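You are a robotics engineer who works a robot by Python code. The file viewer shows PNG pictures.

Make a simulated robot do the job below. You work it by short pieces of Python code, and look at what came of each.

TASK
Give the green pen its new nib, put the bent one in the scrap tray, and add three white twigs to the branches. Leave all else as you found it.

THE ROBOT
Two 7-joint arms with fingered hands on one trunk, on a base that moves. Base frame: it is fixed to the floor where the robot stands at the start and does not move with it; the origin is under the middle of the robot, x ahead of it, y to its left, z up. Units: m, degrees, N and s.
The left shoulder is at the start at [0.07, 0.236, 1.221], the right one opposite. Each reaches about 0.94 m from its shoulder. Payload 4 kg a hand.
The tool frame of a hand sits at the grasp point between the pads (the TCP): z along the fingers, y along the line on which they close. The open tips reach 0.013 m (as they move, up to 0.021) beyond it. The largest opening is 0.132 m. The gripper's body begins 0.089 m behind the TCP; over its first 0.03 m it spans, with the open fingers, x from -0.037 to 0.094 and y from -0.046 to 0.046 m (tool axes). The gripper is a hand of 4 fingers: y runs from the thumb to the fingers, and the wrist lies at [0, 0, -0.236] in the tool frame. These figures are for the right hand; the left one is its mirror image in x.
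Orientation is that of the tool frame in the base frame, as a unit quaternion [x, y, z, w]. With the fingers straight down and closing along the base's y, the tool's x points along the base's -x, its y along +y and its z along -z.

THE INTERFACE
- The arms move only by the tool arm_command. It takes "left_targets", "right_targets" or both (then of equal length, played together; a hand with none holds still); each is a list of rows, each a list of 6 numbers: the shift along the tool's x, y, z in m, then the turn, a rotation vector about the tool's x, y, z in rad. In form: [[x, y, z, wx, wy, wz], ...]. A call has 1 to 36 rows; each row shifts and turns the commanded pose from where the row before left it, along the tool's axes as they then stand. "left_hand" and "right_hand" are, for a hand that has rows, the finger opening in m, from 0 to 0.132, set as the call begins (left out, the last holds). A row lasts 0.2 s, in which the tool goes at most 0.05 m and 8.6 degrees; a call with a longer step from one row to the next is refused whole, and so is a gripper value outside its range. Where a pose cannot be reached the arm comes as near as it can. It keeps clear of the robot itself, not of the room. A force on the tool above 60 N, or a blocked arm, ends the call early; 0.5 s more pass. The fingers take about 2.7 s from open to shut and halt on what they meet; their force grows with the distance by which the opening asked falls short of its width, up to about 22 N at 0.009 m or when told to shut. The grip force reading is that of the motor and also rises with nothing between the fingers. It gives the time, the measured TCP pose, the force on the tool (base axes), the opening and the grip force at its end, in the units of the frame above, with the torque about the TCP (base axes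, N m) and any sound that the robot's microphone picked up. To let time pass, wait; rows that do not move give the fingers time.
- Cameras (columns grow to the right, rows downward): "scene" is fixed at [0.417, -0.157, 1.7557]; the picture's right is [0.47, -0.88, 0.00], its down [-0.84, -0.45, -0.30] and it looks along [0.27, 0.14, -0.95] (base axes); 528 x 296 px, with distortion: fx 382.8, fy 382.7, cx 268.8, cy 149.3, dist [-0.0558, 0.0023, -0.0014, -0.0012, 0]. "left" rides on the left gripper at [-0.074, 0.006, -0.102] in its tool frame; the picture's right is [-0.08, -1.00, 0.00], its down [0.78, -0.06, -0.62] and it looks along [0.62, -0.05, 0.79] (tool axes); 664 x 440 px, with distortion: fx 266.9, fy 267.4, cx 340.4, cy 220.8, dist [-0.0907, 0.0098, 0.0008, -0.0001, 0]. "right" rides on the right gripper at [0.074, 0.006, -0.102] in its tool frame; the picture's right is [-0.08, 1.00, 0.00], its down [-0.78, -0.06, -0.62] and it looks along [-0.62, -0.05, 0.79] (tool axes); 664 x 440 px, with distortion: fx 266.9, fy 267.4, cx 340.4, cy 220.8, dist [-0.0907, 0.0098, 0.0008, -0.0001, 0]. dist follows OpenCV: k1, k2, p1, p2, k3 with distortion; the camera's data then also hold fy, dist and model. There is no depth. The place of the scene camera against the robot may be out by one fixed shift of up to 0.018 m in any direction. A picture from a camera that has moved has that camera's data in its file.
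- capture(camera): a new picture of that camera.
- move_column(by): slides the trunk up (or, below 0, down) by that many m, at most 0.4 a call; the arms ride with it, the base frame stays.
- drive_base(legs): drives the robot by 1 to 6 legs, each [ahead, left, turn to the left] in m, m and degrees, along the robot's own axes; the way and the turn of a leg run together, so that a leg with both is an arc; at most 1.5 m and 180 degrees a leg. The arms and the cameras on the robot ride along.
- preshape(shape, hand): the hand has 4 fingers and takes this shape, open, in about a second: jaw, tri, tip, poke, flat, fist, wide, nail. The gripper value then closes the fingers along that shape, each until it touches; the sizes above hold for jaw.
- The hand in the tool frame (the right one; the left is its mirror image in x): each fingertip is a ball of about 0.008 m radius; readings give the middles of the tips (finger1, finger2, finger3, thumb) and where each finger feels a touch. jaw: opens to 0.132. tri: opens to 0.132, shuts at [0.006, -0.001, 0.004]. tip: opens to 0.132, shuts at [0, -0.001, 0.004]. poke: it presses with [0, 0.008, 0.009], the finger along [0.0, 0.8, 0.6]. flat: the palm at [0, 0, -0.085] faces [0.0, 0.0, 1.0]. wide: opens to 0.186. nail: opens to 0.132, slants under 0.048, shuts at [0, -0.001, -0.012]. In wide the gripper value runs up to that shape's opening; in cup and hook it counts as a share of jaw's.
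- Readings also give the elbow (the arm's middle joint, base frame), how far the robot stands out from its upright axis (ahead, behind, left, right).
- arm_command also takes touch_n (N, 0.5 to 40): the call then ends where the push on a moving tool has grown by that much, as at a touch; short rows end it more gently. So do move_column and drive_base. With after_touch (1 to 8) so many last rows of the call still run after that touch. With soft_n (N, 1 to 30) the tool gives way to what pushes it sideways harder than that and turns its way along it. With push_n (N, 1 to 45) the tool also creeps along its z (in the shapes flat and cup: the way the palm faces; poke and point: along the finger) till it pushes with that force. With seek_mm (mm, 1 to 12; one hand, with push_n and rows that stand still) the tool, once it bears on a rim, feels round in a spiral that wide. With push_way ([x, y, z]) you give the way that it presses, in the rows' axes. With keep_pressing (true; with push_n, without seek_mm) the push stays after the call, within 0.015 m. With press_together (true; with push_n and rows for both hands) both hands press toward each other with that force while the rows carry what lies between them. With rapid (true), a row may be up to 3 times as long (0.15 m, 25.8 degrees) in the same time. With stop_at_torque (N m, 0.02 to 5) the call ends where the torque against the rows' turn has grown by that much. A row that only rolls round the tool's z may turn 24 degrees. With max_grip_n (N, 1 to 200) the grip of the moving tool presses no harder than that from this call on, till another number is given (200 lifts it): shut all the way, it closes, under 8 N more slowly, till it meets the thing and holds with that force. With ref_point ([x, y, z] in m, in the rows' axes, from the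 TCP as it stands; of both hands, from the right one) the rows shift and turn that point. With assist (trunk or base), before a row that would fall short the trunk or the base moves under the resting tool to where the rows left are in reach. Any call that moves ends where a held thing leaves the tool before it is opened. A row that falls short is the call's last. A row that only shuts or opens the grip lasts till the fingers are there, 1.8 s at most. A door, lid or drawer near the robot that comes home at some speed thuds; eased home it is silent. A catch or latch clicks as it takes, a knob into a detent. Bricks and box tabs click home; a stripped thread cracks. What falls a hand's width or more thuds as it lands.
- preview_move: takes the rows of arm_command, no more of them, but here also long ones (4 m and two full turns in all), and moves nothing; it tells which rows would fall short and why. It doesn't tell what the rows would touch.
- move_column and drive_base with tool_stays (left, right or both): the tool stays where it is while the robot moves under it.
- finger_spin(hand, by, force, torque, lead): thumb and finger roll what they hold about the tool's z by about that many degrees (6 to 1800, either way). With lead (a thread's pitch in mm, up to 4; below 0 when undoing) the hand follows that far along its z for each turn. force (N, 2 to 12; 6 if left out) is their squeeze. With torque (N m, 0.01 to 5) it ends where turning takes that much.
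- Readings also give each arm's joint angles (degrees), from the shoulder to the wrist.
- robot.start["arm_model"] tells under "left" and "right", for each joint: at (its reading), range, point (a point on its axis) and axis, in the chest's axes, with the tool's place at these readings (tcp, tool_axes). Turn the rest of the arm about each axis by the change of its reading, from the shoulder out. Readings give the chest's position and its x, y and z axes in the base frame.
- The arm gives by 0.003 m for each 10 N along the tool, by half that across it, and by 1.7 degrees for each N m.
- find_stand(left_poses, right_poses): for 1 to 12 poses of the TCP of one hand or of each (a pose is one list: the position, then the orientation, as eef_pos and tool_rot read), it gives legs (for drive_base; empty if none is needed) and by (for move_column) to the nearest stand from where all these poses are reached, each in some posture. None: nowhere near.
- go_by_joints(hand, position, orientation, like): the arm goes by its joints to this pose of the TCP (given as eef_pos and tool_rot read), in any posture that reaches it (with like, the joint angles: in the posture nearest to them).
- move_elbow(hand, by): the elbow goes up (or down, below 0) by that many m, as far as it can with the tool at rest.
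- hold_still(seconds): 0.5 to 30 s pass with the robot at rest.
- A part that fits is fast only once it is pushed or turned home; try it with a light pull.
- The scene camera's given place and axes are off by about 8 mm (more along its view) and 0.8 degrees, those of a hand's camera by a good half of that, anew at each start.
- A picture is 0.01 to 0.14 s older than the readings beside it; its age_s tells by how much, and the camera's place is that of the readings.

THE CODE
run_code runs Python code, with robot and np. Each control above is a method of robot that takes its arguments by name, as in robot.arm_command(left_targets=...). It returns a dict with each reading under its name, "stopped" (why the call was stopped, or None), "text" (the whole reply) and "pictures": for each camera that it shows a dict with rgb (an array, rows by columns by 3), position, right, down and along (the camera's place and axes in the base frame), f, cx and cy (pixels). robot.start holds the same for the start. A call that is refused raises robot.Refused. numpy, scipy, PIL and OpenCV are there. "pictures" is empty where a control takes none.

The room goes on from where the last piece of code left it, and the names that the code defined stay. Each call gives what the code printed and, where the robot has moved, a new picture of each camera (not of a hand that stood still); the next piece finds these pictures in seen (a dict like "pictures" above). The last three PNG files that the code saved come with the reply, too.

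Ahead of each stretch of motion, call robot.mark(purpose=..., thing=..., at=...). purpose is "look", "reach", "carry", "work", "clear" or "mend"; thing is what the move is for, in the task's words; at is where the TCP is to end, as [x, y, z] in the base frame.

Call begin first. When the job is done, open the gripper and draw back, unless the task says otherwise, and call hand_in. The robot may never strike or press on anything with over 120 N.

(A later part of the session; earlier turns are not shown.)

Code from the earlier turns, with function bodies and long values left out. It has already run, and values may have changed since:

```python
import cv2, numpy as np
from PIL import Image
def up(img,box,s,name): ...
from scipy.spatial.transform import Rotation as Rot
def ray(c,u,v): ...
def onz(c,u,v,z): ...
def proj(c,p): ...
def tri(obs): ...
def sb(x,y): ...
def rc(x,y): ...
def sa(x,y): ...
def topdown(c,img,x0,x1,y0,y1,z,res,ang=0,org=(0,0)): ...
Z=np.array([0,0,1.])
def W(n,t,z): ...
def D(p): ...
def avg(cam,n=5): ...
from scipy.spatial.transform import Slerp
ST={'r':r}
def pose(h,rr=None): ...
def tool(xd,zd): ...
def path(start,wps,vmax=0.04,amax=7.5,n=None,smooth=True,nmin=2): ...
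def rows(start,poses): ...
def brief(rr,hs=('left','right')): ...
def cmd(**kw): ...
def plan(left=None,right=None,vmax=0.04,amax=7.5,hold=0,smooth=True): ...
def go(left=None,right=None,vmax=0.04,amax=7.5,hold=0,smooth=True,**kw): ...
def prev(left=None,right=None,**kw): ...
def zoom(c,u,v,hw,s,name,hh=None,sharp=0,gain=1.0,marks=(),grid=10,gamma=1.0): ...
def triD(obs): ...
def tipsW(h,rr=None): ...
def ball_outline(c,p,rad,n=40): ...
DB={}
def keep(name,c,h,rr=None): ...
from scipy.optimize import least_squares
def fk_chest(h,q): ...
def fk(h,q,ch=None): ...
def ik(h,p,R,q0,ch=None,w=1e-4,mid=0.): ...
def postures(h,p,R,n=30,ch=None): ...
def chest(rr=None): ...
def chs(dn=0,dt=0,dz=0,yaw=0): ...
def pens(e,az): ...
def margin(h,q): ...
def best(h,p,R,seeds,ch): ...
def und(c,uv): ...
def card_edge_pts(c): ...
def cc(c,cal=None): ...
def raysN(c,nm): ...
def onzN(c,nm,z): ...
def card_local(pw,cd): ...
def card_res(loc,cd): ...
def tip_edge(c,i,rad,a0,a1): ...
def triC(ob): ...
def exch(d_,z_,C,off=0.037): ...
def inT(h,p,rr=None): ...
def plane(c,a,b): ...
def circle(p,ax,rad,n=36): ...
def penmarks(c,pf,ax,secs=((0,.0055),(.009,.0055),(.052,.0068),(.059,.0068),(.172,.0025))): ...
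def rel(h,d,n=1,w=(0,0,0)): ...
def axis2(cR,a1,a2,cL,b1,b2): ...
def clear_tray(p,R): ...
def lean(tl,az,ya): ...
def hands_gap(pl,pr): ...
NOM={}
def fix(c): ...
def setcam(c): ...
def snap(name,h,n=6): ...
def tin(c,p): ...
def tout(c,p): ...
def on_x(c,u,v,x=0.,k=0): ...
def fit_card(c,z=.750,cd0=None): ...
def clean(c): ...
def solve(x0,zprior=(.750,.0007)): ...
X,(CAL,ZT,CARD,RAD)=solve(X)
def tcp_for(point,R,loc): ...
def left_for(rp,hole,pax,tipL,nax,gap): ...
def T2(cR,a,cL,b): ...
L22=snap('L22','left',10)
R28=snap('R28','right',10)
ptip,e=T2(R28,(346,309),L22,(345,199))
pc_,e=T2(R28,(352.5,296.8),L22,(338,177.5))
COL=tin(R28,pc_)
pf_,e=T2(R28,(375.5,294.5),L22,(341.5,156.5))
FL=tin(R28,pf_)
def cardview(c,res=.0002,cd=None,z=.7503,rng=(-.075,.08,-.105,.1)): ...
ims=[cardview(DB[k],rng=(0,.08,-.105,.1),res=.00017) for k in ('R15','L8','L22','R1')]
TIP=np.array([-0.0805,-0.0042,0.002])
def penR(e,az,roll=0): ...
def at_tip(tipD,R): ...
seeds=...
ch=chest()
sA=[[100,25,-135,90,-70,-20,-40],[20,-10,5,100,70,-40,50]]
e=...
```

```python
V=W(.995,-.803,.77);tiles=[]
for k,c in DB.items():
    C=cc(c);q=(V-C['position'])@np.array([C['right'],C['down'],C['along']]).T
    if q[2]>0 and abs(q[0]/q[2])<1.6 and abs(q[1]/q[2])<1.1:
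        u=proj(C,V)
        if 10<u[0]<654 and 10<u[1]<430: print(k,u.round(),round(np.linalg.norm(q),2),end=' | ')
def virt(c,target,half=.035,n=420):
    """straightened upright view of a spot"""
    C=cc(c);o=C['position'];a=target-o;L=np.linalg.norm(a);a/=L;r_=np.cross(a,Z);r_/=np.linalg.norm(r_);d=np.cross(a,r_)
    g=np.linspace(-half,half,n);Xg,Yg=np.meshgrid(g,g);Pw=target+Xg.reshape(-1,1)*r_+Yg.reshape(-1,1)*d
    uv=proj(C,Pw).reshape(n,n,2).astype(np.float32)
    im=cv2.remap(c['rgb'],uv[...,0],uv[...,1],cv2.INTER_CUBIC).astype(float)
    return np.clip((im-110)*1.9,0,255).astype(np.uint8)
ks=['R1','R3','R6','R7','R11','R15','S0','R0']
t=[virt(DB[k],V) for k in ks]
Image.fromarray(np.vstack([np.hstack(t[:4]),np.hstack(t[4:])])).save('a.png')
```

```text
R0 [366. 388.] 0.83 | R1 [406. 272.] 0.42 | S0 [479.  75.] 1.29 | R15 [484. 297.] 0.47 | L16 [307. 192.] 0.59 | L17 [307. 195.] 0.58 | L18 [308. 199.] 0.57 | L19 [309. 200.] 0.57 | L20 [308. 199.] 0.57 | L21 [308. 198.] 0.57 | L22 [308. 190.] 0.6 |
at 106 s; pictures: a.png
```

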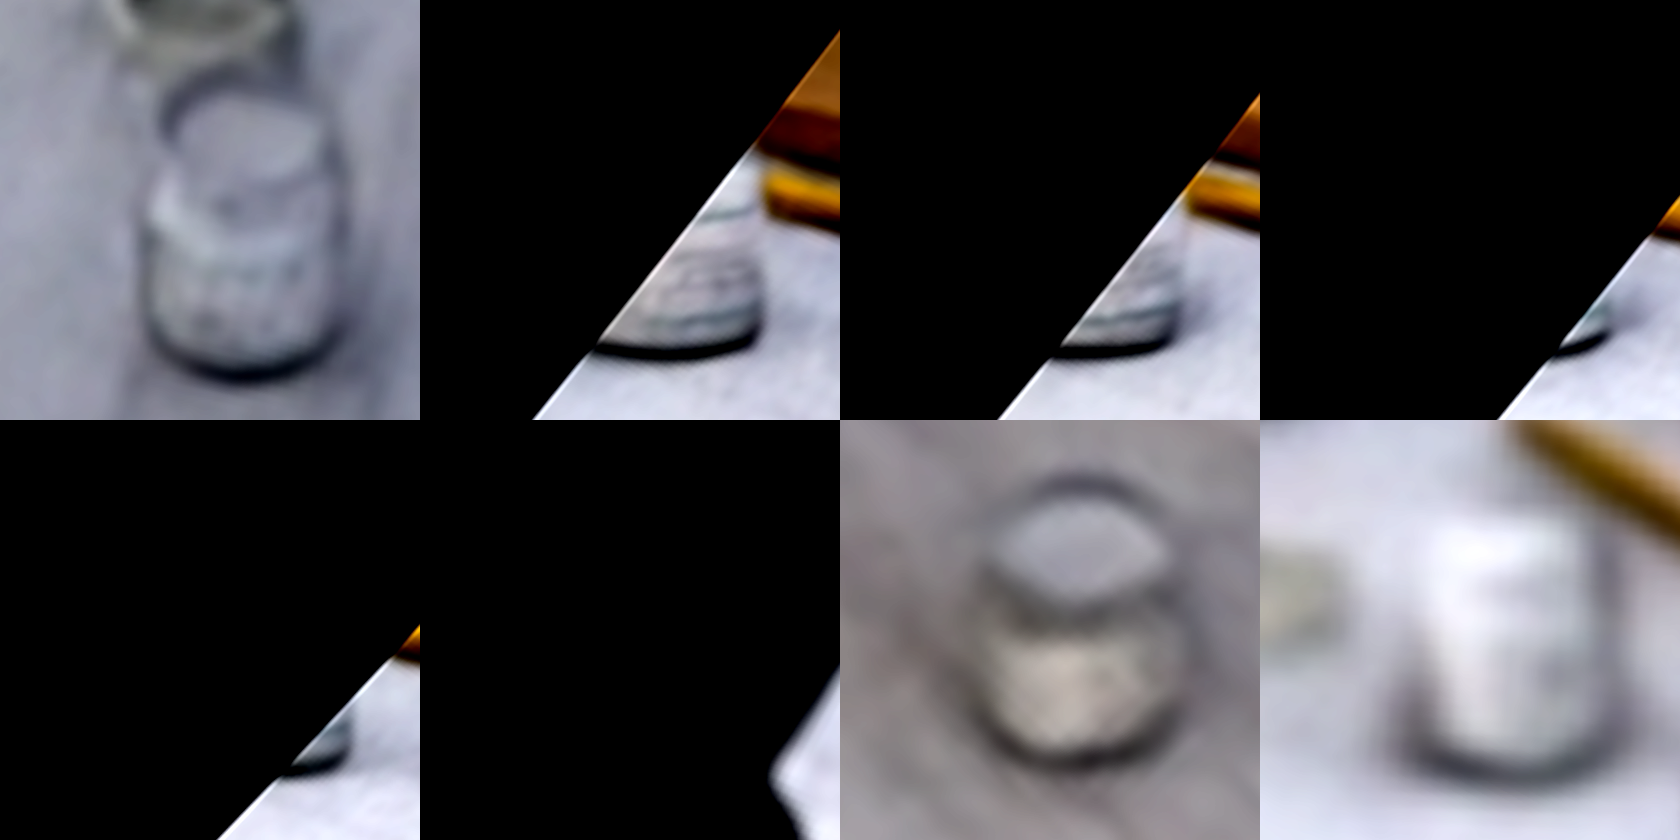

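```python
sB=[[45,33,-70,60,-50,-80,-104]]
for dz in (.12,.15,.18):
    c_=chs(0,0,dz,0);print(dz)
    for e,az in [(45,100),(50,105),(50,115)]:
        print('   draw',e,az,[best('right',*at_tip((n_,t_,.75),penR(e,az)),sB,c_) for n_,t_ in((.835,-.61),(.815,-.73))])
    for e,az in [(55,130),(60,140),(65,130),(70,140)]:
        print('   dip',e,az,best('right',*at_tip((.995,-.803,.778),penR(e,az)),sB,c_))
p,R=pose('left')
Rl=Slerp([0,1],Rot.concatenate([R,tool([0.3,-1,0],[0.2,0,-1])]))(0.6)
lw=[(p+W(-0.01,0.05,0.035),R),(W(0.68,-0.08,0.96),Rl)]
prev(left=lw)
```

```text
0.12
   draw 45 100 [(12, array([  28.,   25.,  -33.,   77.,  -46., -103., -124.])), (24, array([  25.,   38.,  -30.,   77.,  -54.,  -91., -120.]))]
   draw 50 105 [(13, array([  30.,   28.,  -43.,   78.,  -45., -102., -122.])), (25, array([  28.,   42.,  -41.,   80.,  -53.,  -90., -117.]))]
   draw 50 115 [(19, array([  32.,   33.,  -49.,   82.,  -50.,  -96., -119.])), (31, array([  36.,   49.,  -57.,   84.,  -53.,  -80., -112.]))]
   dip 55 130 (42, array([  69.,   37., -105.,   46.,  -29.,  -42., -127.]))
   dip 60 140 (35, array([  69.,   43., -112.,   57.,  -14.,  -44., -135.]))
   dip 65 130 (38, array([  67.,   37., -109.,   52.,  -20.,  -55., -126.]))
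   dip 70 140 (29, array([  68.,   42., -118.,   60.,   -0.,  -55., -137.]))
0.15
   draw 45 100 [(18, array([  31.,   25.,  -39.,   70.,  -50.,  -97., -116.])), (30, array([  30.,   39.,  -41.,   72.,  -54.,  -85., -113.]))]
   draw 50 105 [(17, array([  33.,   27.,  -49.,   72.,  -49.,  -98., -114.])), (30, array([  33.,   42.,  -52.,   74.,  -53.,  -85., -110.]))]
   draw 50 115 [(25, array([  36.,   32.,  -58.,   76.,  -52.,  -90., -112.])), (32, array([  43.,   48.,  -72.,   79.,  -52.,  -75., -105.]))]
   dip 55 130 (36, array([  65.,   32., -106.,   38.,  -25.,  -39., -127.]))
   dip 60 140 (35, array([  66.,   39., -112.,   50.,  -11.,  -41., -134.]))
   dip 65 130 (37, array([  64.,   33., -110.,   45.,  -17.,  -52., -127.]))
   dip 70 140 (29, array([  63.,   38., -118.,   52.,    2.,  -52., -137.]))
0.18
   draw 45 100 [(24, array([  35.,   25.,  -48.,   62.,  -53.,  -91., -107.])), (31, array([  36.,   39.,  -53.,   65.,  -53.,  -78., -107.]))]
   draw 50 105 [(24, array([  37.,   26.,  -57.,   64.,  -52.,  -91., -106.])), (32, array([  39.,   40.,  -65.,   68.,  -52.,  -78., -103.]))]
   draw 50 115 [(31, array([  41.,   31.,  -68.,   70.,  -52.,  -84., -105.])), (37, array([  47.,   45.,  -83.,   74.,  -47.,  -70., -102.]))]
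   dip 55 130 (24, array([  61.,   26., -105.,   26.,  -21.,  -34., -130.]))
   dip 60 140 (35, array([  62.,   34., -112.,   41.,   -8.,  -38., -134.]))
   dip 65 130 (32, array([  59.,   28., -110.,   34.,  -14.,  -47., -128.]))
   dip 70 140 (30, array([  59.,   33., -117.,   43.,    3.,  -49., -136.]))
every row is in reach
left fingertips at the last pose, as now bent (base frame): [[0.587, 0.069, 0.973], [0.652, 0.113, 0.971], [0.622, 0.042, 0.985], [0.688, 0.158, 0.966]]
at 106 s; pictures: scene
```

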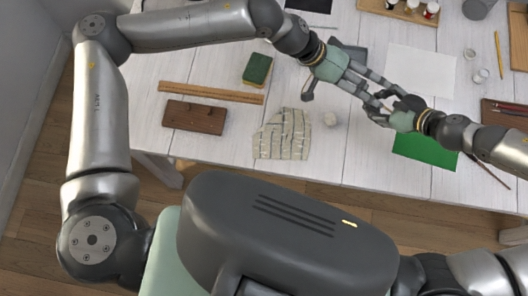

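```python
robot.mark(purpose='clear',thing='new nib',at=list(lw[-1][0]))
rr=go(left=lw)
robot.mark(purpose='carry',thing='green pen',at=list(at_tip((.995,-.803,.81),penR(62,130))[0]))
ST['r']=robot.move_column(by=0.15,tool_stays='both');brief(ST['r']);print(D(ST['r']['chest position']),D(ST['r']['right_elbow']))
RD=penR(62,130)
# where does the vial show for candidate stops on the way in?
t_,A_=NOM['right']
def fake(p,R):
    c=dict(R28);c['pose']=(p,R);setcam(c);return cc(c)
for tp in [(.995,-.803,.82),(.96,-.77,.82),(.93,-.74,.82),(.92,-.76,.81),(.94,-.70,.81),(.90,-.72,.81)]:
    ps_=at_tip(tp,RD);C=fake(*ps_);v=W(.995,-.803,.785)-C['position']
    print(tp,proj(C,W(.995,-.803,.785)).round(),round(np.linalg.norm(v),3),'elev',round(np.degrees(np.arcsin(-v[2]/np.linalg.norm(v)))))
prev(right=[at_tip((.93,-.74,.83),RD)])
Image.fromarray(R28['rgb']).save('a.png')
```

```text
t 109.1 stopped: None
left D [ 0.6789 -0.0816  0.9568] x [ 0.55  -0.788  0.277] z [ 0.073 -0.285 -0.956] F [0.09 0.29 0.8 ] tq [0.0, 0.0, 0.01] gap 0.0387 gf 0.1 q [107.4, 65.7, -95.1, 134.3, -75.3, 14.3, 15.9]
  > right_touch: [[0.0229, 0.0029, 0.0031], [-0.0001, 0.0042, 0.0029], [-0.0249, 0.006, 0.0028], [-0.0005, -0.0066, 0.0009]]
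  > left joints allow a turn about the tool's z of: [180.0, -150.0]
t 111.0 stopped: None
left D [ 0.6793 -0.0823  0.9577] x [ 0.55  -0.788  0.277] z [ 0.073 -0.285 -0.956] F [0.03 0.73 0.2 ] tq [-0.04, -0.02, 0.03] gap 0.0387 gf 0.0 q [99.2, 65.5, -102.0, 132.7, -67.8, 2.9, 11.1]
right D [ 0.7957 -0.4792  0.884 ] x [-0.02  -0.734 -0.678] z [ 0.5    0.58  -0.643] F [ 0.47  0.79 -0.5 ] tq [0.04, -0.01, -0.01] gap 0.008 gf 22.3 q [-66.9, 127.8, 14.8, 118.7, 18.0, -8.4, -34.4]
  > right_touch: [[0.0226, 0.0025, 0.0036], [-0.0003, 0.0047, 0.0029], [-0.025, 0.0059, 0.0035], [-0.0004, -0.0069, 0.0023]]
  > right hand out of reach, approached as far as the arm can: row 1
[ 0.2741 -0.2904  1.2642] [ 0.5558 -0.7947  1.3238]
(0.995, -0.803, 0.82) [348. 312.] 0.222 elev 85
(0.96, -0.77, 0.82) [340. 254.] 0.231 elev 73
(0.93, -0.74, 0.82) [334. 210.] 0.247 elev 64
(0.92, -0.76, 0.81) [310. 216.] 0.236 elev 63
(0.94, -0.7, 0.81) [369. 180.] 0.25 elev 58
(0.9, -0.72, 0.81) [322. 173.] 0.256 elev 55
right hand would fall short: row 13, 14, 15, 16, 17 (row 13: joint 1, 2 at its end (1 is at the shoulder); short by 0.021 m and 7.0 degrees; another posture of the arm reaches the last pose; with assist the robot looks for a place from which the rows are in reach)
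right fingertips at the last pose, as now bent (base frame): [[1.149, -0.453, 0.921], [1.14, -0.448, 0.9], [1.13, -0.445, 0.879], [1.151, -0.429, 0.901]]
at 111 s; pictures: scene, left, a.png
```

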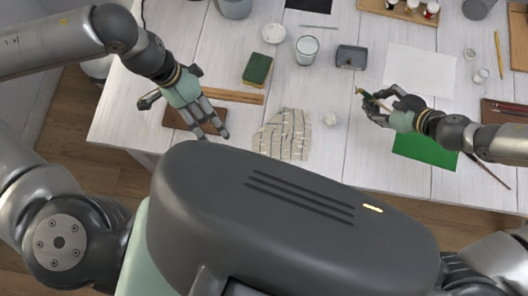

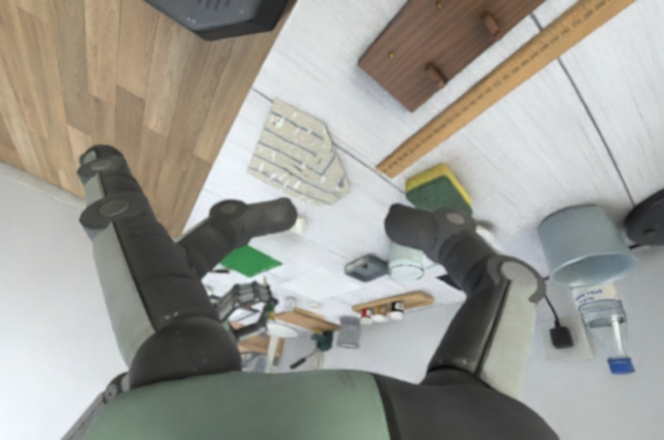

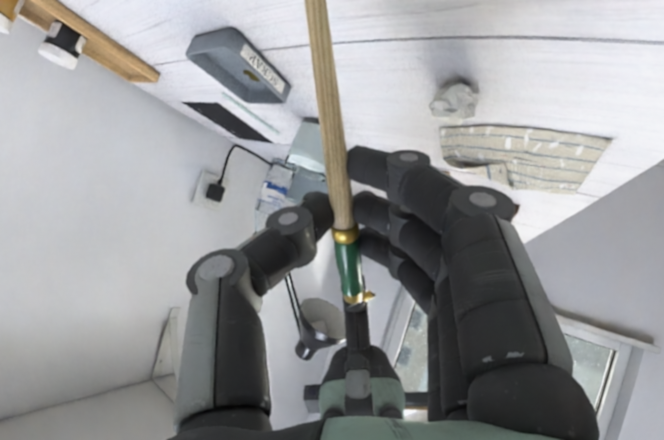

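```python
qa=np.array(ST['r']['right_joint angles'])
tg=at_tip((.90,-.70,.85),penR(55,130))
qb,e=ik('right',*tg,np.array([60,45,-90,70,-30,-50,-120.]),mid=.01);print(qb.round(),e)
def show_jpath(qa,qb):
    a0=fk('right',qa)[0];a1=fk('right',qb)[0]
    for s in np.linspace(0,1,9):
        a,B,pp=fk('right',qa+(qb-qa)*s);print(round(s,2),D(a).round(3),'off',round(np.linalg.norm(a-(a0+(a1-a0)*s)),3),'tail',D(a+B@[.105,0,0]).round(3),'nib',D(a+B@TIP).round(3),'cam',D(a+B@[.09,0,-.1]).round(3),'elbow',D(pp[3]).round(2))
show_jpath(qa,qb)
o=postures('right',*pose('right'),40)
```

```text
[  43.   48.  -47.   92.  -62.  -83. -127.] 0.00014123286835323405
0.0 [ 0.793 -0.477  0.886] off 0.0 tail [ 0.791 -0.554  0.815] nib [ 0.799 -0.418  0.941] cam [ 0.741 -0.601  0.889] elbow [ 0.56 -0.79  1.32]
0.12 [ 0.849 -0.637  0.908] off 0.135 tail [ 0.842 -0.734  0.866] nib [ 0.859 -0.565  0.941] cam [ 0.773 -0.743  0.939] elbow [ 0.49 -0.83  1.34]
0.25 [ 0.855 -0.776  0.928] off 0.238 tail [ 0.832 -0.878  0.915] nib [ 0.877 -0.7    0.939] cam [ 0.759 -0.854  0.981] elbow [ 0.43 -0.85  1.33]
0.38 [ 0.83  -0.873  0.926] off 0.3 tail [ 0.793 -0.97   0.937] nib [ 0.863 -0.799  0.919] cam [ 0.728 -0.922  0.997] elbow [ 0.39 -0.87  1.29]
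0.5 [ 0.804 -0.917  0.901] off 0.315 tail [ 0.762 -1.008  0.933] nib [ 0.839 -0.848  0.879] cam [ 0.708 -0.946  0.992] elbow [ 0.37 -0.87  1.24]
0.62 [ 0.797 -0.913  0.87 ] off 0.287 tail [ 0.764 -1.     0.919] nib [ 0.827 -0.847  0.834] cam [ 0.719 -0.931  0.978] elbow [ 0.37 -0.86  1.18]
0.75 [ 0.818 -0.873  0.853] off 0.221 tail [ 0.805 -0.955  0.916] nib [ 0.833 -0.81   0.804] cam [ 0.763 -0.885  0.975] elbow [ 0.41 -0.84  1.13]
0.88 [ 0.865 -0.81   0.865] off 0.124 tail [ 0.879 -0.882  0.941] nib [ 0.859 -0.755  0.807] cam [ 0.832 -0.811  0.995] elbow [ 0.46 -0.81  1.1 ]
1.0 [ 0.925 -0.737  0.917] off 0.0 tail [ 0.964 -0.783  1.003] nib [ 0.9  -0.7   0.85] cam [ 0.906 -0.714  1.048] elbow [ 0.53 -0.76  1.1 ]
elbow [ 0.58 -0.76  1.34] q [-65. 136.   7. 117.  27.  -9. -30.] margin 1
elbow [ 0.58 -0.76  1.34] q [-65. 136.   7. 117.  27.  -9. -30.] margin 1
elbow [ 0.69 -0.51  1.32] q [103.  -5. 144. 112.  83. -28.  -9.] margin 1
elbow [ 0.51 -0.83  1.28] q [ 103.   64. -146.  118.    3.   -7.  -40.] margin 1
elbow [ 0.47 -0.84  1.22] q [  74.   72. -108.  118.  -12.   -7.  -47.] margin 26
elbow [ 0.47 -0.85  1.22] q [  73.   72. -107.  118.  -12.   -7.  -47.] margin 26
elbow [ 0.47 -0.85  1.21] q [  70.   72. -103.  118.  -13.   -7.  -48.] margin 26
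elbow [ 0.46 -0.85  1.2 ] q [ 64.  73. -96. 118. -15.  -7. -49.] margin 26
elbow [ 0.46 -0.85  1.2 ] q [ 61.  73. -92. 118. -16.  -7. -49.] margin 26
elbow [ 0.44 -0.85  1.18] q [ 44.  72. -72. 118. -22.  -8. -52.] margin 26
elbow [ 0.44 -0.84  1.16] q [ 38.  71. -64. 118. -25.  -8. -53.] margin 26
elbow [ 0.43 -0.84  1.15] q [ 28.  69. -52. 117. -29.  -9. -54.] margin 27
elbow [ 0.42 -0.83  1.12] q [ 18.  65. -38. 117. -35. -10. -57.] margin 27
elbow [ 0.4  -0.81  1.08] q [  9.  58. -23. 116. -44. -13. -61.] margin 28
elbow [ 0.4  -0.81  1.08] q [  9.  58. -23. 116. -44. -13. -61.] margin 28
elbow [ 0.39 -0.8   1.06] q [  6.  55. -18. 116. -48. -14. -63.] margin 28
elbow [ 0.39 -0.8   1.06] q [  6.  55. -18. 116. -48. -14. -63.] margin 28
elbow [ 0.38 -0.75  1.01] q [  2.  42.  -4. 115. -62. -19. -68.] margin 22
at 111 s; pictures: none, as the robot has not moved
```

```python
p,R=pose('right')
def short(txt): return txt.split('\n')[0][:170]
for tp in [(.96,-.79,.84)]:
  for e,az in [(55,135),(62,145)]:
    tg=at_tip(tp,penR(e,az));sl=Slerp([0,1],Rot.concatenate([R,tg[1]]));print(e,az,D(tg[0]),np.degrees((R.inv()*tg[1]).magnitude()))
    for mid,fr in [((.86,-.75,.93),.15),((.86,-.78,.92),.35),((.84,-.85,.92),.3),((.90,-.80,.92),.3),((.88,-.70,.92),.4)]:
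        a=plan(right=[(W(*mid),sl(fr)),tg],amax=8.3)
        print(mid,fr,len(a['right_targets']),short(robot.preview_move(**a)['text']))
```

```text
55 135 [ 0.9885 -0.8245  0.9071] 106.87125044876504
(0.86, -0.75, 0.93) 0.15 20 right hand would fall short: row 18, 19, 20 (row 18: joint 1, 2 at its end (1 is at the shoulder); short by 0.007 m and 4.0 degrees; another posture of the arm reaches th
(0.86, -0.78, 0.92) 0.35 19 right hand would fall short: row 17, 18, 19 (row 17: joint 1, 2 at its end (1 is at the shoulder); short by 0.007 m and 3.0 degrees; another posture of the arm reaches th
(0.84, -0.85, 0.92) 0.3 21 right hand would fall short: row 19, 20, 21 (row 19: joint 1, 2 at its end (1 is at the shoulder); short by 0.006 m and 3.0 degrees; another posture of the arm reaches th
(0.9, -0.8, 0.92) 0.3 20 right hand would fall short: row 18, 19, 20 (row 18: joint 1, 2 at its end (1 is at the shoulder); short by 0.007 m and 5.0 degrees; another posture of the arm reaches th
(0.88, -0.7, 0.92) 0.4 16 right hand would fall short: row 14, 15, 16 (row 14: joint 1, 2 at its end (1 is at the shoulder); short by 0.011 m and 4.0 degrees; another posture of the arm reaches th
62 145 [ 0.9871 -0.8141  0.912 ] 114.55168719089777
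(0.86, -0.75, 0.93) 0.15 21 right hand would fall short: row 20, 21 (row 20: joint 1, 2 at its end (1 is at the shoulder); short by 0.01 m and 6.0 degrees; another posture of the arm reaches the las
(0.86, -0.78, 0.92) 0.35 19 right hand would fall short: row 18, 19 (row 18: joint 1, 2 at its end (1 is at the shoulder); short by 0.011 m and 6.0 degrees; another posture of the arm reaches the la
(0.84, -0.85, 0.92) 0.3 22 right hand would fall short: row 21, 22 (row 21: joint 1, 2 at its end (1 is at the shoulder); short by 0.011 m and 6.0 degrees; another posture of the arm reaches the la
(0.9, -0.8, 0.92) 0.3 21 right hand would fall short: row 20 (row 20: joint 1, 2 at its end (1 is at the shoulder); short by 0.006 m and 5.0 degrees; another posture of the arm reaches the last p
(0.88, -0.7, 0.92) 0.4 17 right hand would fall short: row 16, 17 (row 16: joint 1, 2 at its end (1 is at the shoulder); short by 0.012 m and 5.0 degrees; another posture of the arm reaches the la
at 111 s; pictures: scene
```

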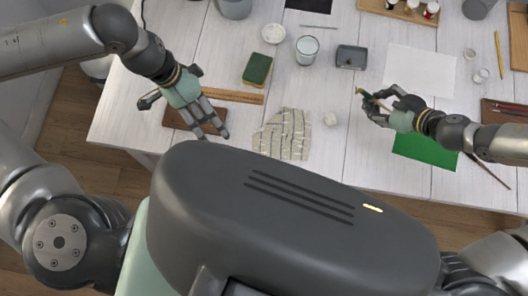

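```python
tg=at_tip((.96,-.79,.84),penR(58,135));sl=Slerp([0,1],Rot.concatenate([R,tg[1]]))
mid=(W(.87,-.73,.925),sl(.4))
o=postures('right',*mid,40)
print(short(robot.preview_move(**plan(right=[mid]))['text']))
```

```text
elbow [ 0.64 -0.61  1.42] q [123.  12. 146. 100.  38.  -2. -25.] margin 1
elbow [ 0.64 -0.61  1.42] q [123.  12. 146. 100.  38.  -2. -25.] margin 1
elbow [ 0.65 -0.58  1.41] q [118.   6. 139.  99.  46.  -5. -20.] margin 8
elbow [ 0.52 -0.8   1.39] q [-46. 127.   7. 101. -17.   3. -58.] margin 20
elbow [ 0.52 -0.8   1.39] q [-46. 126.   8. 101. -18.   3. -59.] margin 20
elbow [ 0.51 -0.8   1.38] q [-47. 125.  10. 101. -20.   3. -60.] margin 19
elbow [ 0.5  -0.81  1.37] q [-48. 122.  15. 101. -24.   2. -63.] margin 18
elbow [ 0.5  -0.82  1.37] q [-48. 121.  15. 101. -24.   2. -63.] margin 18
elbow [ 0.48 -0.84  1.32] q [ 123.   67. -146.  100.  -36.   -1.  -70.] margin 1
elbow [ 0.48 -0.84  1.31] q [-64. 110.  44.  99. -41.  -3. -73.] margin 2
elbow [ 0.46 -0.85  1.26] q [ 88.  75. -99.  98. -51.  -7. -79.] margin 33
elbow [ 0.46 -0.85  1.25] q [ 87.  75. -97.  98. -52.  -7. -79.] margin 32
elbow [ 0.46 -0.85  1.25] q [ 81.  75. -90.  98. -53.  -8. -80.] margin 31
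elbow [ 0.46 -0.85  1.24] q [ 76.  75. -84.  97. -55.  -9. -81.] margin 29
elbow [ 0.46 -0.85  1.22] q [ 64.  74. -68.  97. -59. -11. -83.] margin 25
elbow [ 0.46 -0.84  1.18] q [ 44.  70. -42.  96. -66. -16. -87.] margin 18
elbow [ 0.46 -0.83  1.14] q [ 34.  64. -24.  94. -74. -22. -91.] margin 10
elbow [ 0.46 -0.82  1.13] q [ 31.  62. -19.  94. -76. -24. -93.] margin 8
elbow [ 0.46 -0.82  1.12] q [ 30.  60. -16.  93. -78. -26. -94.] margin 6
elbow [ 0.57 -0.5   1.  ] q [  37.   -8.   55.  100.  -38. -106.  155.] margin 9
elbow [ 0.52 -0.63  0.98] q [  26.   17.   10.   94.   75. -113.   88.] margin 2
elbow [ 0.54 -0.51  0.98] q [  31.   -5.   44.  101.  -10. -104.  138.] margin 11
elbow [ 0.53 -0.53  0.97] q [  29.   -2.   37.  101.    7. -104.  128.] margin 11
elbow [ 0.53 -0.54  0.97] q [  28.   -1.   34.  101.   16. -104.  122.] margin 11
every row is in reach
at 111 s; pictures: scene
```

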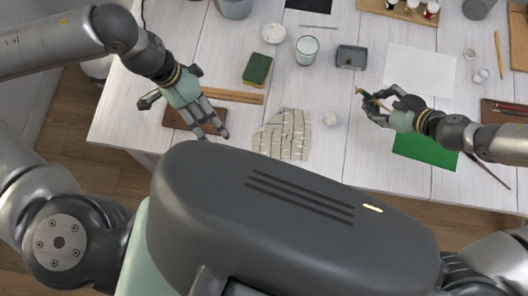

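```python
res=[]
for pos in [(.80,-.72,.94),(.84,-.78,.94),(.80,-.80,.94),(.88,-.80,.95),(.90,-.74,.95)]:
  for fr in (.3,.5,.7):
    for s0 in ([10,55,-20,110,-50,-20,-70],[40,65,-60,105,-40,-20,-80]):
        qb,e=ik('right',W(*pos),sl(fr),np.array(s0,float),w=2e-3,mid=.01)
        qb,e=ik('right',W(*pos),sl(fr),qb,w=1e-4)
        if e>.01: continue
        a0=fk('right',qa)[0];a1=fk('right',qb)[0];dv=0;lo=9;Lp=0;ap=a0
        for s in np.linspace(0,1,11):
            a,B,pp=fk('right',qa+(qb-qa)*s);u=(a1-a0)/np.linalg.norm(a1-a0);w_=a-a0;dv=max(dv,np.linalg.norm(w_-u*np.clip(w_@u,0,np.linalg.norm(a1-a0))));lo=min(lo,(a+B@[.105,0,0])[2],(a+B@TIP)[2]);Lp+=np.linalg.norm(a-ap);ap=a
        res.append((round(dv,3),round(Lp+np.linalg.norm(tg[0]-a1),3),round(lo,3),pos,fr,qb.round(),round(margin('right',qb))))
for x in sorted(res,key=lambda x:x[1])[:16]: print(x)
```

```text
(np.float64(0.036), np.float64(0.532), np.float64(0.815), (0.8, -0.72, 0.94), 0.3, array([ 10.,  81., -12., 108., -60.,  -5., -78.]), 24)
(np.float64(0.048), np.float64(0.56), np.float64(0.815), (0.8, -0.8, 0.94), 0.3, array([  9.,  89., -18.,  98., -51.,   8., -85.]), 33)
(np.float64(0.046), np.float64(0.56), np.float64(0.815), (0.8, -0.8, 0.94), 0.5, array([ 13.,  84., -16., 107., -62., -17., -92.]), 22)
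(np.float64(0.046), np.float64(0.569), np.float64(0.815), (0.8, -0.72, 0.94), 0.5, array([ 23.,  73., -20., 115., -75., -28., -82.]), 9)
(np.float64(0.037), np.float64(0.572), np.float64(0.815), (0.8, -0.8, 0.94), 0.7, array([ 19.,  77., -21., 114., -70., -42., -99.]), 14)
(np.float64(0.055), np.float64(0.592), np.float64(0.815), (0.8, -0.72, 0.94), 0.3, array([ 46.,  87., -54., 109., -52.,  -1., -75.]), 32)
(np.float64(0.057), np.float64(0.597), np.float64(0.815), (0.84, -0.78, 0.94), 0.5, array([ 28.,  71., -21., 100., -73., -25., -96.]), 11)
(np.float64(0.061), np.float64(0.605), np.float64(0.815), (0.8, -0.72, 0.94), 0.5, array([ 50.,  81., -54., 116., -65., -24., -78.]), 19)
(np.float64(0.04), np.float64(0.605), np.float64(0.815), (0.8, -0.8, 0.94), 0.5, array([ 47.,  88., -54., 107., -57., -15., -90.]), 27)
(np.float64(0.069), np.float64(0.611), np.float64(0.815), (0.84, -0.78, 0.94), 0.7, array([  31.,   68.,  -27.,  107.,  -77.,  -47., -100.]), 7)
(np.float64(0.062), np.float64(0.613), np.float64(0.815), (0.84, -0.78, 0.94), 0.3, array([ 24.,  73., -17.,  90., -69.,  -3., -92.]), 15)
(np.float64(0.065), np.float64(0.614), np.float64(0.815), (0.84, -0.78, 0.94), 0.5, array([ 52.,  79., -54., 102., -63., -18., -91.]), 21)
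(np.float64(0.041), np.float64(0.614), np.float64(0.815), (0.8, -0.8, 0.94), 0.7, array([ 48.,  83., -56., 115., -63., -38., -95.]), 21)
(np.float64(0.045), np.float64(0.616), np.float64(0.815), (0.8, -0.8, 0.94), 0.3, array([ 45.,  90., -55.,  98., -51.,   8., -85.]), 33)
(np.float64(0.067), np.float64(0.62), np.float64(0.815), (0.84, -0.78, 0.94), 0.3, array([ 49.,  81., -53.,  93., -57.,   4., -86.]), 27)
(np.float64(0.08), np.float64(0.634), np.float64(0.815), (0.84, -0.78, 0.94), 0.7, array([ 54.,  75., -58., 108., -68., -41., -95.]), 16)
at 111 s; pictures: none, as the robot has not moved
```

```python
B=(W(.81,-.76,.94),sl(.45))
qb,e=ik('right',*B,np.array([18,78,-22,107,-62,-15,-88.]),w=1e-4);print(qb.round(),e)
robot.mark(purpose='carry',thing='green pen',at=list(B[0]))
try:
    ST['r']=robot.go_by_joints(hand='right',position=[float(x) for x in B[0]],orientation=[float(x) for x in B[1].as_quat()],like=[float(x) for x in qb]);brief(ST['r'],['right']);print(D(ST['r']['right_elbow']),D(ST['r']['chest position']))
    R29=snap('R29','right',8);u=proj(cc(R29),V);print(u)
    zoom(R29,355,300,28,14,'c.png',hh=30,gamma=.8,sharp=1)
    Image.fromarray(virt(R29,W(.995,-.803,.775),n=700)).save('a.png')
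except robot.Refused as ex: print('refused',ex)
```

```text
[ 22.  79. -21. 107. -66. -17. -87.] 5.875387063409084e-06
refused it found no way there; nothing moved
at 111 s; pictures: scene
```

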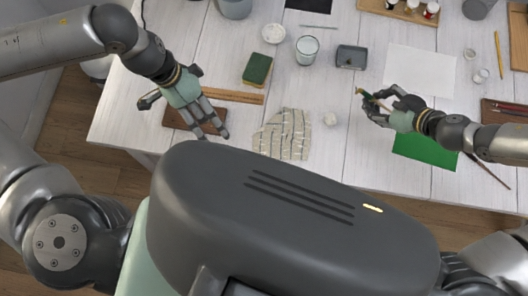

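```python
B=(W(.79,-.78,.94),sl(.33))
o=postures('right',*B,30)
pv=robot.preview_move(**plan(right=[B]));print(short(pv['text']))
```

```text
elbow [ 0.55 -0.73  1.46] q [138.  33. 146. 106.  30.   9. -44.] margin 1
elbow [ 0.56 -0.72  1.45] q [136.  30. 144. 106.  35.   8. -41.] margin 3
elbow [ 0.58 -0.7   1.45] q [133.  28. 142. 105.  39.   6. -39.] margin 5
elbow [ 0.43 -0.83  1.41] q [-23. 120. -18. 107. -11.  11. -64.] margin 27
elbow [ 0.41 -0.85  1.38] q [-18. 113. -15. 107. -21.  10. -68.] margin 34
elbow [ 0.41 -0.85  1.37] q [-18. 112. -14. 107. -22.  10. -69.] margin 35
elbow [ 0.37 -0.87  1.27] q [ 38.  91. -49. 104. -50.   3. -82.] margin 34
elbow [ 0.37 -0.87  1.26] q [ 46.  91. -57. 104. -50.   3. -82.] margin 34
elbow [ 0.37 -0.87  1.26] q [ 85.  91. -95. 104. -51.   3. -83.] margin 33
elbow [ 0.37 -0.87  1.26] q [ 100.   91. -110.  104.  -51.    2.  -83.] margin 33
elbow [ 0.37 -0.87  1.26] q [ 119.   91. -128.  104.  -52.    2.  -83.] margin 19
elbow [ 0.37 -0.87  1.26] q [-56.  89.  47. 104. -52.   2. -83.] margin 10
elbow [ 0.37 -0.87  1.25] q [-31.  88.  23. 104. -53.   1. -84.] margin 31
elbow [ 0.37 -0.87  1.25] q [-26.  87.  19. 104. -54.   1. -84.] margin 30
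elbow [ 0.37 -0.87  1.24] q [-22.  87.  16. 104. -55.   1. -84.] margin 29
every row is in reach
at 111 s; pictures: scene
```

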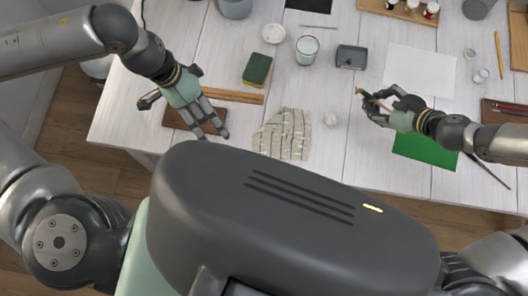

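```python
robot.mark(purpose='carry',thing='green pen',at=list(B[0]))
rr=go(right=[B]);ez=rr['right_elbow'][2];print(D(rr['right_elbow']),D(rr['chest position']))
ST['r']=robot.move_elbow(hand='right',by=float(1.17-ez));brief(ST['r'],['right']);print(D(ST['r']['right_elbow']),D(ST['r']['chest position']))
R29=snap('R29','right',8);u=proj(cc(R29),V);print(u)
zoom(R29,355,300,28,14,'c.png',hh=30,gamma=.8,sharp=1)
Image.fromarray(virt(R29,W(.995,-.803,.775),n=700)).save('a.png')
```

```text
t 113.5 stopped: None
right D [ 0.7906 -0.7803  0.9401] x [ 0.141 -0.98  -0.141] z [ 0.462  0.191 -0.866] F [-0.06  0.13  0.  ] tq [0.0, 0.02, 0.02] gap 0.008 gf 21.6 q [-28.1, 129.9, -24.2, 108.2, 3.8, 11.4, -56.6]
  > right_touch: [[0.0225, 0.003, 0.0034], [-0.0007, 0.0037, 0.0033], [-0.0251, 0.0043, 0.0036], [-0.0002, -0.0074, 0.0019]]
  > right joints allow a turn about the tool's z of: [250.0, -120.0]
[ 0.4709 -0.7972  1.4352] [ 0.2741 -0.2916  1.2638]
t 116.2 stopped: None
right D [ 0.7903 -0.7805  0.9392] x [ 0.141 -0.98  -0.14 ] z [ 0.465  0.191 -0.865] F [-1.23 -0.23  0.4 ] tq [-0.01, 0.0, 0.01] gap 0.008 gf 21.8 q [16.4, 94.1, -27.7, 106.0, -48.1, 4.3, -79.9]
  > right_touch: [[0.0232, 0.0034, 0.0029], [0.0002, 0.0039, 0.0028], [-0.0248, 0.0059, 0.0028], [0.0005, -0.007, 0.0021]]
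  > right hand out of reach, approached as far as the arm can: row 1
[ 0.3681 -0.8725  1.2706] [ 0.2737 -0.2909  1.2532]
[249.6213  31.0719]
zoom c.png px = 327 + X/14, 270 + Y/14
at 116 s; pictures: scene, right, c.png, a.png
```

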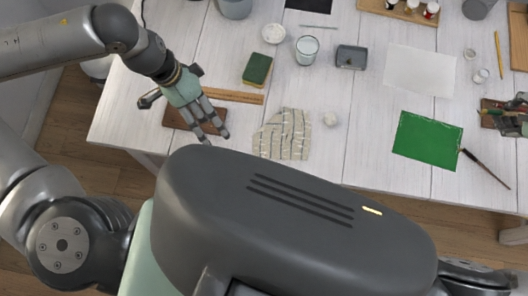

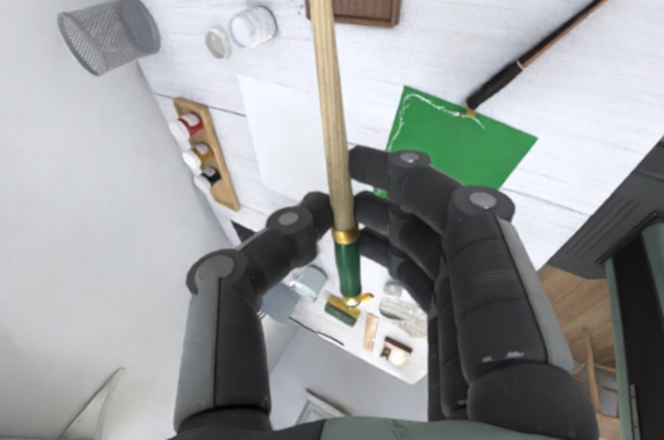

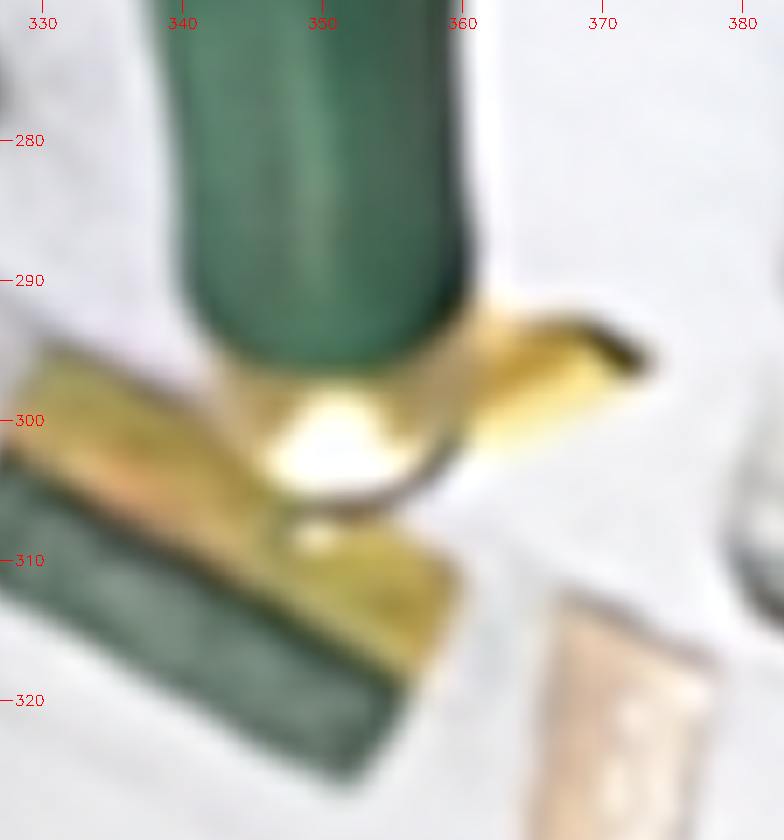

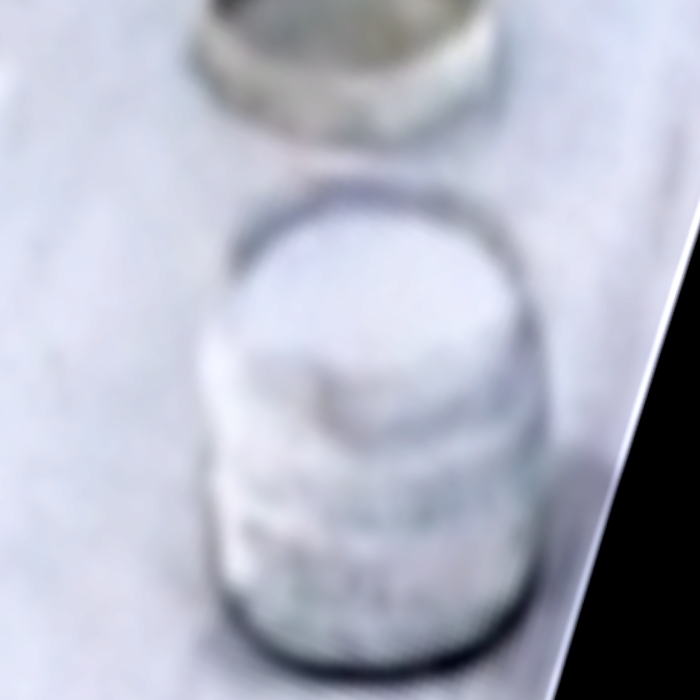

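```python
ST['r']=robot.move_column(by=0.085,tool_stays='both');brief(ST['r'],['right']);print(D(ST['r']['right_elbow']),D(ST['r']['chest position']))
for e,az in [(55,135),(62,130)]:
    a=plan(right=[at_tip((.96,-.79,.83),penR(e,az)),at_tip((.995,-.803,.775),penR(e,az)),at_tip((.99,-.80,.82),penR(e,az)),at_tip((.83,-.62,.76),penR(50,110))],amax=8.3)
    print(len(a['right_targets']),short(robot.preview_move(**a)['text']))
```

```text
t 118.1 stopped: None
right D [ 0.7901 -0.7799  0.94  ] x [ 0.141 -0.98  -0.14 ] z [ 0.465  0.191 -0.865] F [-0.09 -0.6   0.3 ] tq [-0.02, 0.0, 0.01] gap 0.008 gf 22.1 q [12.8, 87.0, -32.1, 101.1, -42.1, -0.2, -86.4]
  > right_touch: [[0.0234, 0.0025, 0.0035], [0.0003, 0.004, 0.0019], [-0.0249, 0.0044, 0.0033], [0.0003, -0.0078, 0.0025]]
[ 0.3775 -0.8718  1.306 ] [ 0.2752 -0.2913  1.3319]
20 every row is in reach
20 every row is in reach
at 118 s; pictures: scene
```

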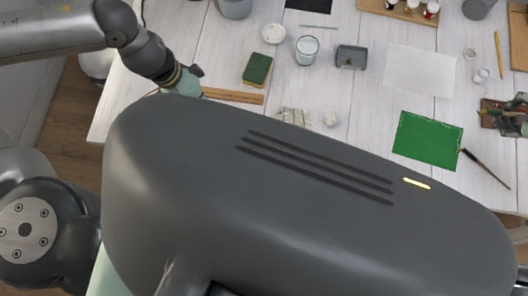

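```python
def virt2(c,target,circs,half=.035,n=700,lo=110,g_=1.9):
    C=cc(c);o=C['position'];a=target-o;L=np.linalg.norm(a);a/=L;r_=np.cross(a,Z);r_/=np.linalg.norm(r_);d=np.cross(a,r_)
    g=np.linspace(-half,half,n);Xg,Yg=np.meshgrid(g,g);Pw=target+Xg.reshape(-1,1)*r_+Yg.reshape(-1,1)*d
    uv=proj(C,Pw).reshape(n,n,2).astype(np.float32)
    im=np.clip((cv2.remap(c['rgb'],uv[...,0],uv[...,1],cv2.INTER_CUBIC).astype(float)-lo)*g_,0,255).astype(np.uint8).copy()
    for k,(cen,rad) in enumerate(circs):
        for p in circle(W(*cen),Z,rad,40):
            v=p-o;v=v*L/(v@a);cv2.circle(im,(int((v@r_+half)/2/half*n),int((v@d+half)/2/half*n)),1,[(255,0,0),(0,160,0),(0,0,255),(255,0,255)][k%4],-1)
    return im
Vc=(.9965,-.8058)
ci=[((*Vc,.750),.0165),((*Vc,.791),.015),((*Vc,.786),.0135)]
Image.fromarray(np.hstack([virt2(DB[k],W(.995,-.803,.775),ci,n=560) for k in ('R29','R1','S0')])).save('a.png')
```

```text
at 118 s; pictures: a.png
```

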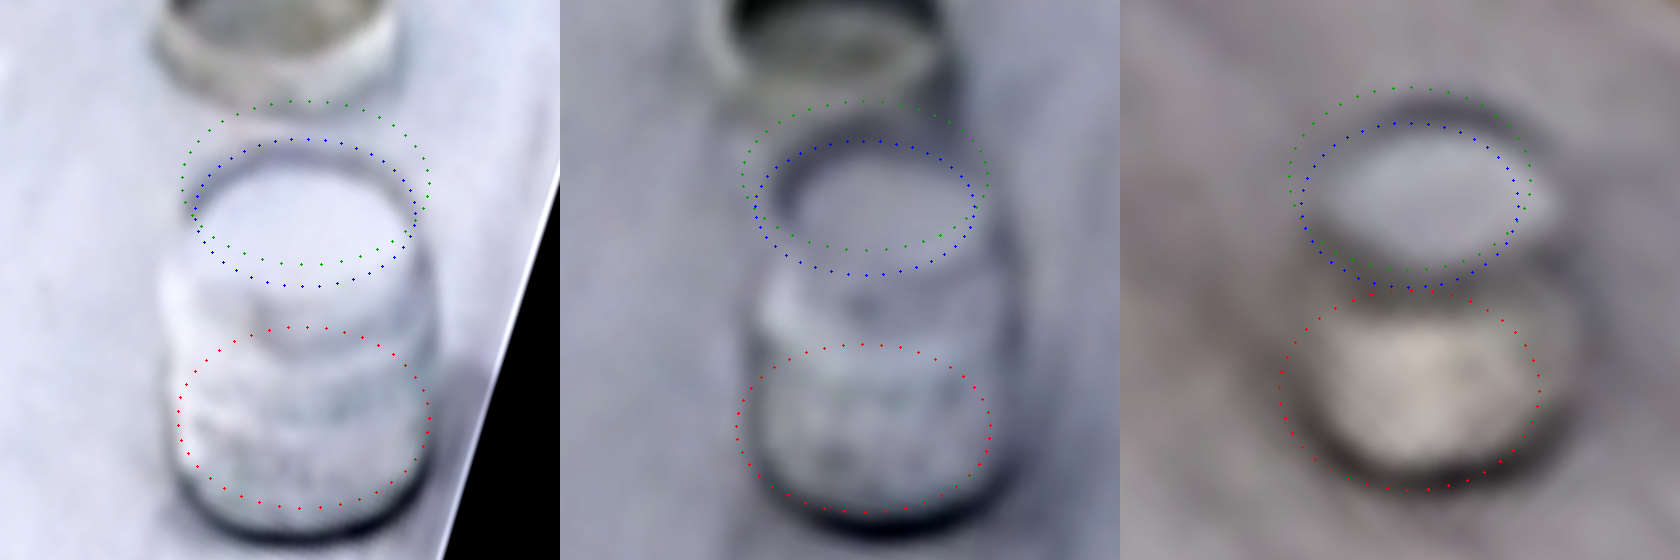

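```python
RD=penR(62,165,-38);print('down in tool',RD.inv().apply([0,0,-1]),'z',D(RD.apply([0,0,1])))
print(best('right',*at_tip((.992,-.806,.779),RD),sB,chest()))
p,R=pose('right');tg=at_tip((.991,-.806,.818),RD);sl=Slerp([0,1],Rot.concatenate([R,RD]))
wp=[(tg[0]+W(-0.04,0.005,0.04),sl(.85)),tg]
ps=path((p,R),wp,amax=8);print(len(ps),[round((q[0]+q[1].apply(TIP))[2],3) for q in ps])
pv=robot.preview_move(**plan(right=wp+[at_tip((.992,-.806,.775),RD)],amax=8));print(short(pv['text']))
if 'every row' in pv['text']:
    robot.mark(purpose='carry',thing='green pen to the white ink',at=list(tg[0]))
    rr=cmd(right_targets=rows((p,R),ps)+[[0.]*6]);brief(rr,['right']);print(D(rr['right_elbow']),D(rr['chest position']))
    R30=snap('R30','right',10);print(D(tout(R30,TIP)))
    zoom(R30,350,305,45,11,'c.png',gamma=1.6,sharp=1,marks=[proj(cc(R30),tout(R30,TIP))])
```

```text
down in tool [-0.8829 -0.289   0.3699] z [ 0.5127 -0.7748 -0.3699]
(26, array([  63.,   21., -112.,   28.,  -26.,  -51., -135.]))
14 [np.float64(0.948), np.float64(0.94), np.float64(0.929), np.float64(0.919), np.float64(0.908), np.float64(0.899), np.float64(0.89), np.float64(0.882), np.float64(0.874), np.float64(0.868), np.float64(0.86), np.float64(0.843), np.float64(0.826), np.float64(0.818)]
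every row is in reach
t 121.3 stopped: None
right D [ 1.025  -0.8162  0.8913] x [ 0.454 -0.121  0.883] z [ 0.51  -0.777 -0.368] F [ 0.51 -0.06 -0.8 ] tq [-0.02, -0.02, 0.01] gap 0.0081 gf 22.5 q [62.8, 32.6, -97.9, 46.8, -17.9, -63.7, -151.7]
  > right_touch: [[0.0223, 0.0035, 0.0032], [-0.0007, 0.0034, 0.0023], [-0.0242, 0.0054, 0.0036], [0.0004, -0.0074, 0.0021]]
  > right joints allow a turn about the tool's z of: [360.0, -70.0]
[ 0.6175 -0.6868  1.1897] [ 0.2761 -0.2909  1.3362]
[ 0.9924 -0.8053  0.8182]
zoom c.png px = 305 + X/11, 260 + Y/11
at 121 s; pictures: scene, right, c.png
```

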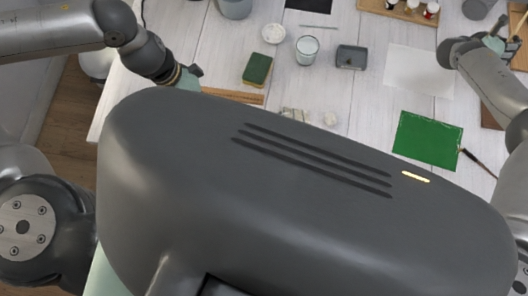

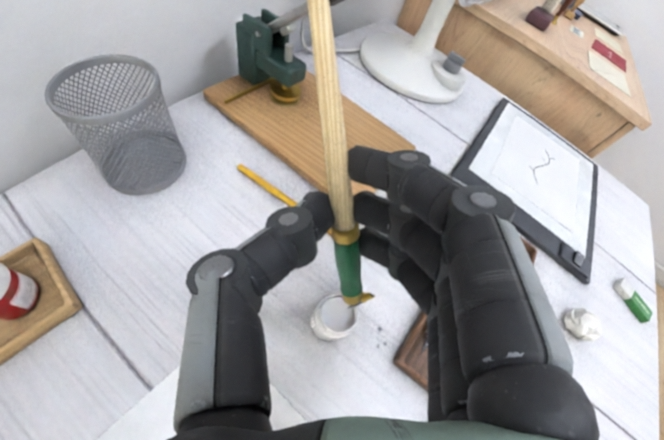

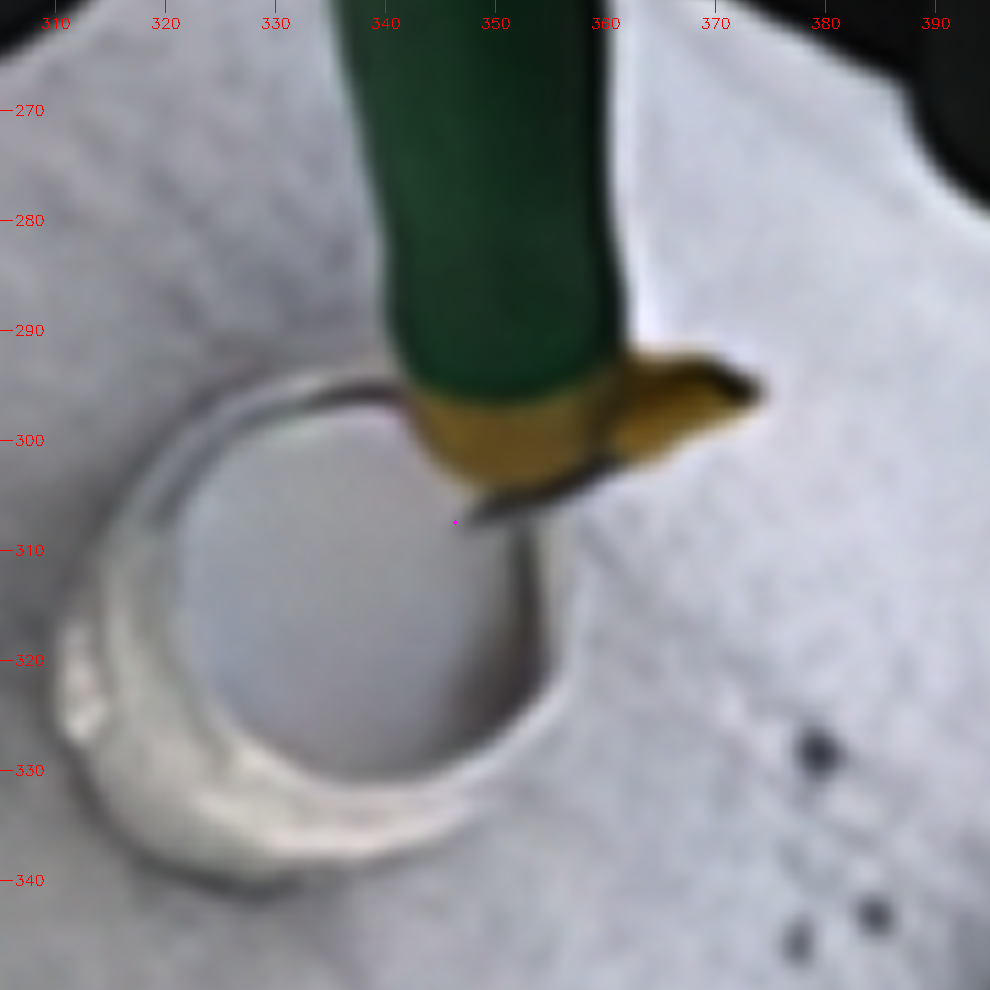

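```python
def uv_from_virt(c,target,pts,half=.035,n=700):
    C=cc(c);o=C['position'];a=target-o;a/=np.linalg.norm(a);r_=np.cross(a,Z);r_/=np.linalg.norm(r_);d=np.cross(a,r_)
    return [proj(C,target+(x/(n-1)*2-1)*half*r_+(y/(n-1)*2-1)*half*d) for x,y in pts]
tv=W(.995,-.803,.775)
ink29=uv_from_virt(R29,tv,[(250,285),(290,235),(340,213),(390,209),(450,225),(500,270),(515,300)])
rim29=uv_from_virt(R29,tv,[(228,262),(270,208),(330,183),(380,180),(440,192),(495,228),(525,275)])
ink30=[(339,297),(330,299.3),(323,305),(351.5,311),(350,318)]
rim30=[(339,293.2),(330,295),(321,301),(315.5,311),(356.5,311),(356.5,320),(350,329),(340,333.5)]
def fitcirc(obs):
    def f(x):
        o=[]
        for c,uvs in obs:
            for u,v in uvs: p=D(onz(cc(c),u,v,x[2]));o.append(np.hypot(p[0]-x[0],p[1]-x[1])-x[3])
        return np.array(o)*1000
    s=least_squares(f,[.992,-.806,.787,.013],x_scale=.001);return s.x,s.fun.round(1)
print('rim',fitcirc([(R29,rim29),(R30,rim30)]));print('ink',fitcirc([(R29,ink29),(R30,ink30)]))
rim=fitcirc([(R29,rim29),(R30,rim30)])[0];Vc=rim[:2]
ci=[((*Vc,.750),.0175),((*Vc,rim[2]),rim[3]),((*Vc,rim[2]-.003),rim[3]-.0015)]
Image.fromarray(np.hstack([virt2(DB[k],W(*Vc,.775),ci,n=750) for k in ('R29','R30')])).save('a.png')
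```

```text
rim (array([ 0.9931, -0.8064,  0.7861,  0.0156]), array([-0.5,  0.1,  0.5,  0.2, -0.3, -1.2, -1.2,  0.9, -0.1,  0. ,  1. ,
        0.8,  0.9, -0.3, -0.9]))
ink (array([ 0.9935, -0.8067,  0.7848,  0.0125]), array([ 0.4,  0. ,  0.1,  0.1, -0.3, -0.4,  0.5,  0.8, -0.5, -0.3,  0.3,
       -0.9]))
at 121 s; pictures: a.png
```

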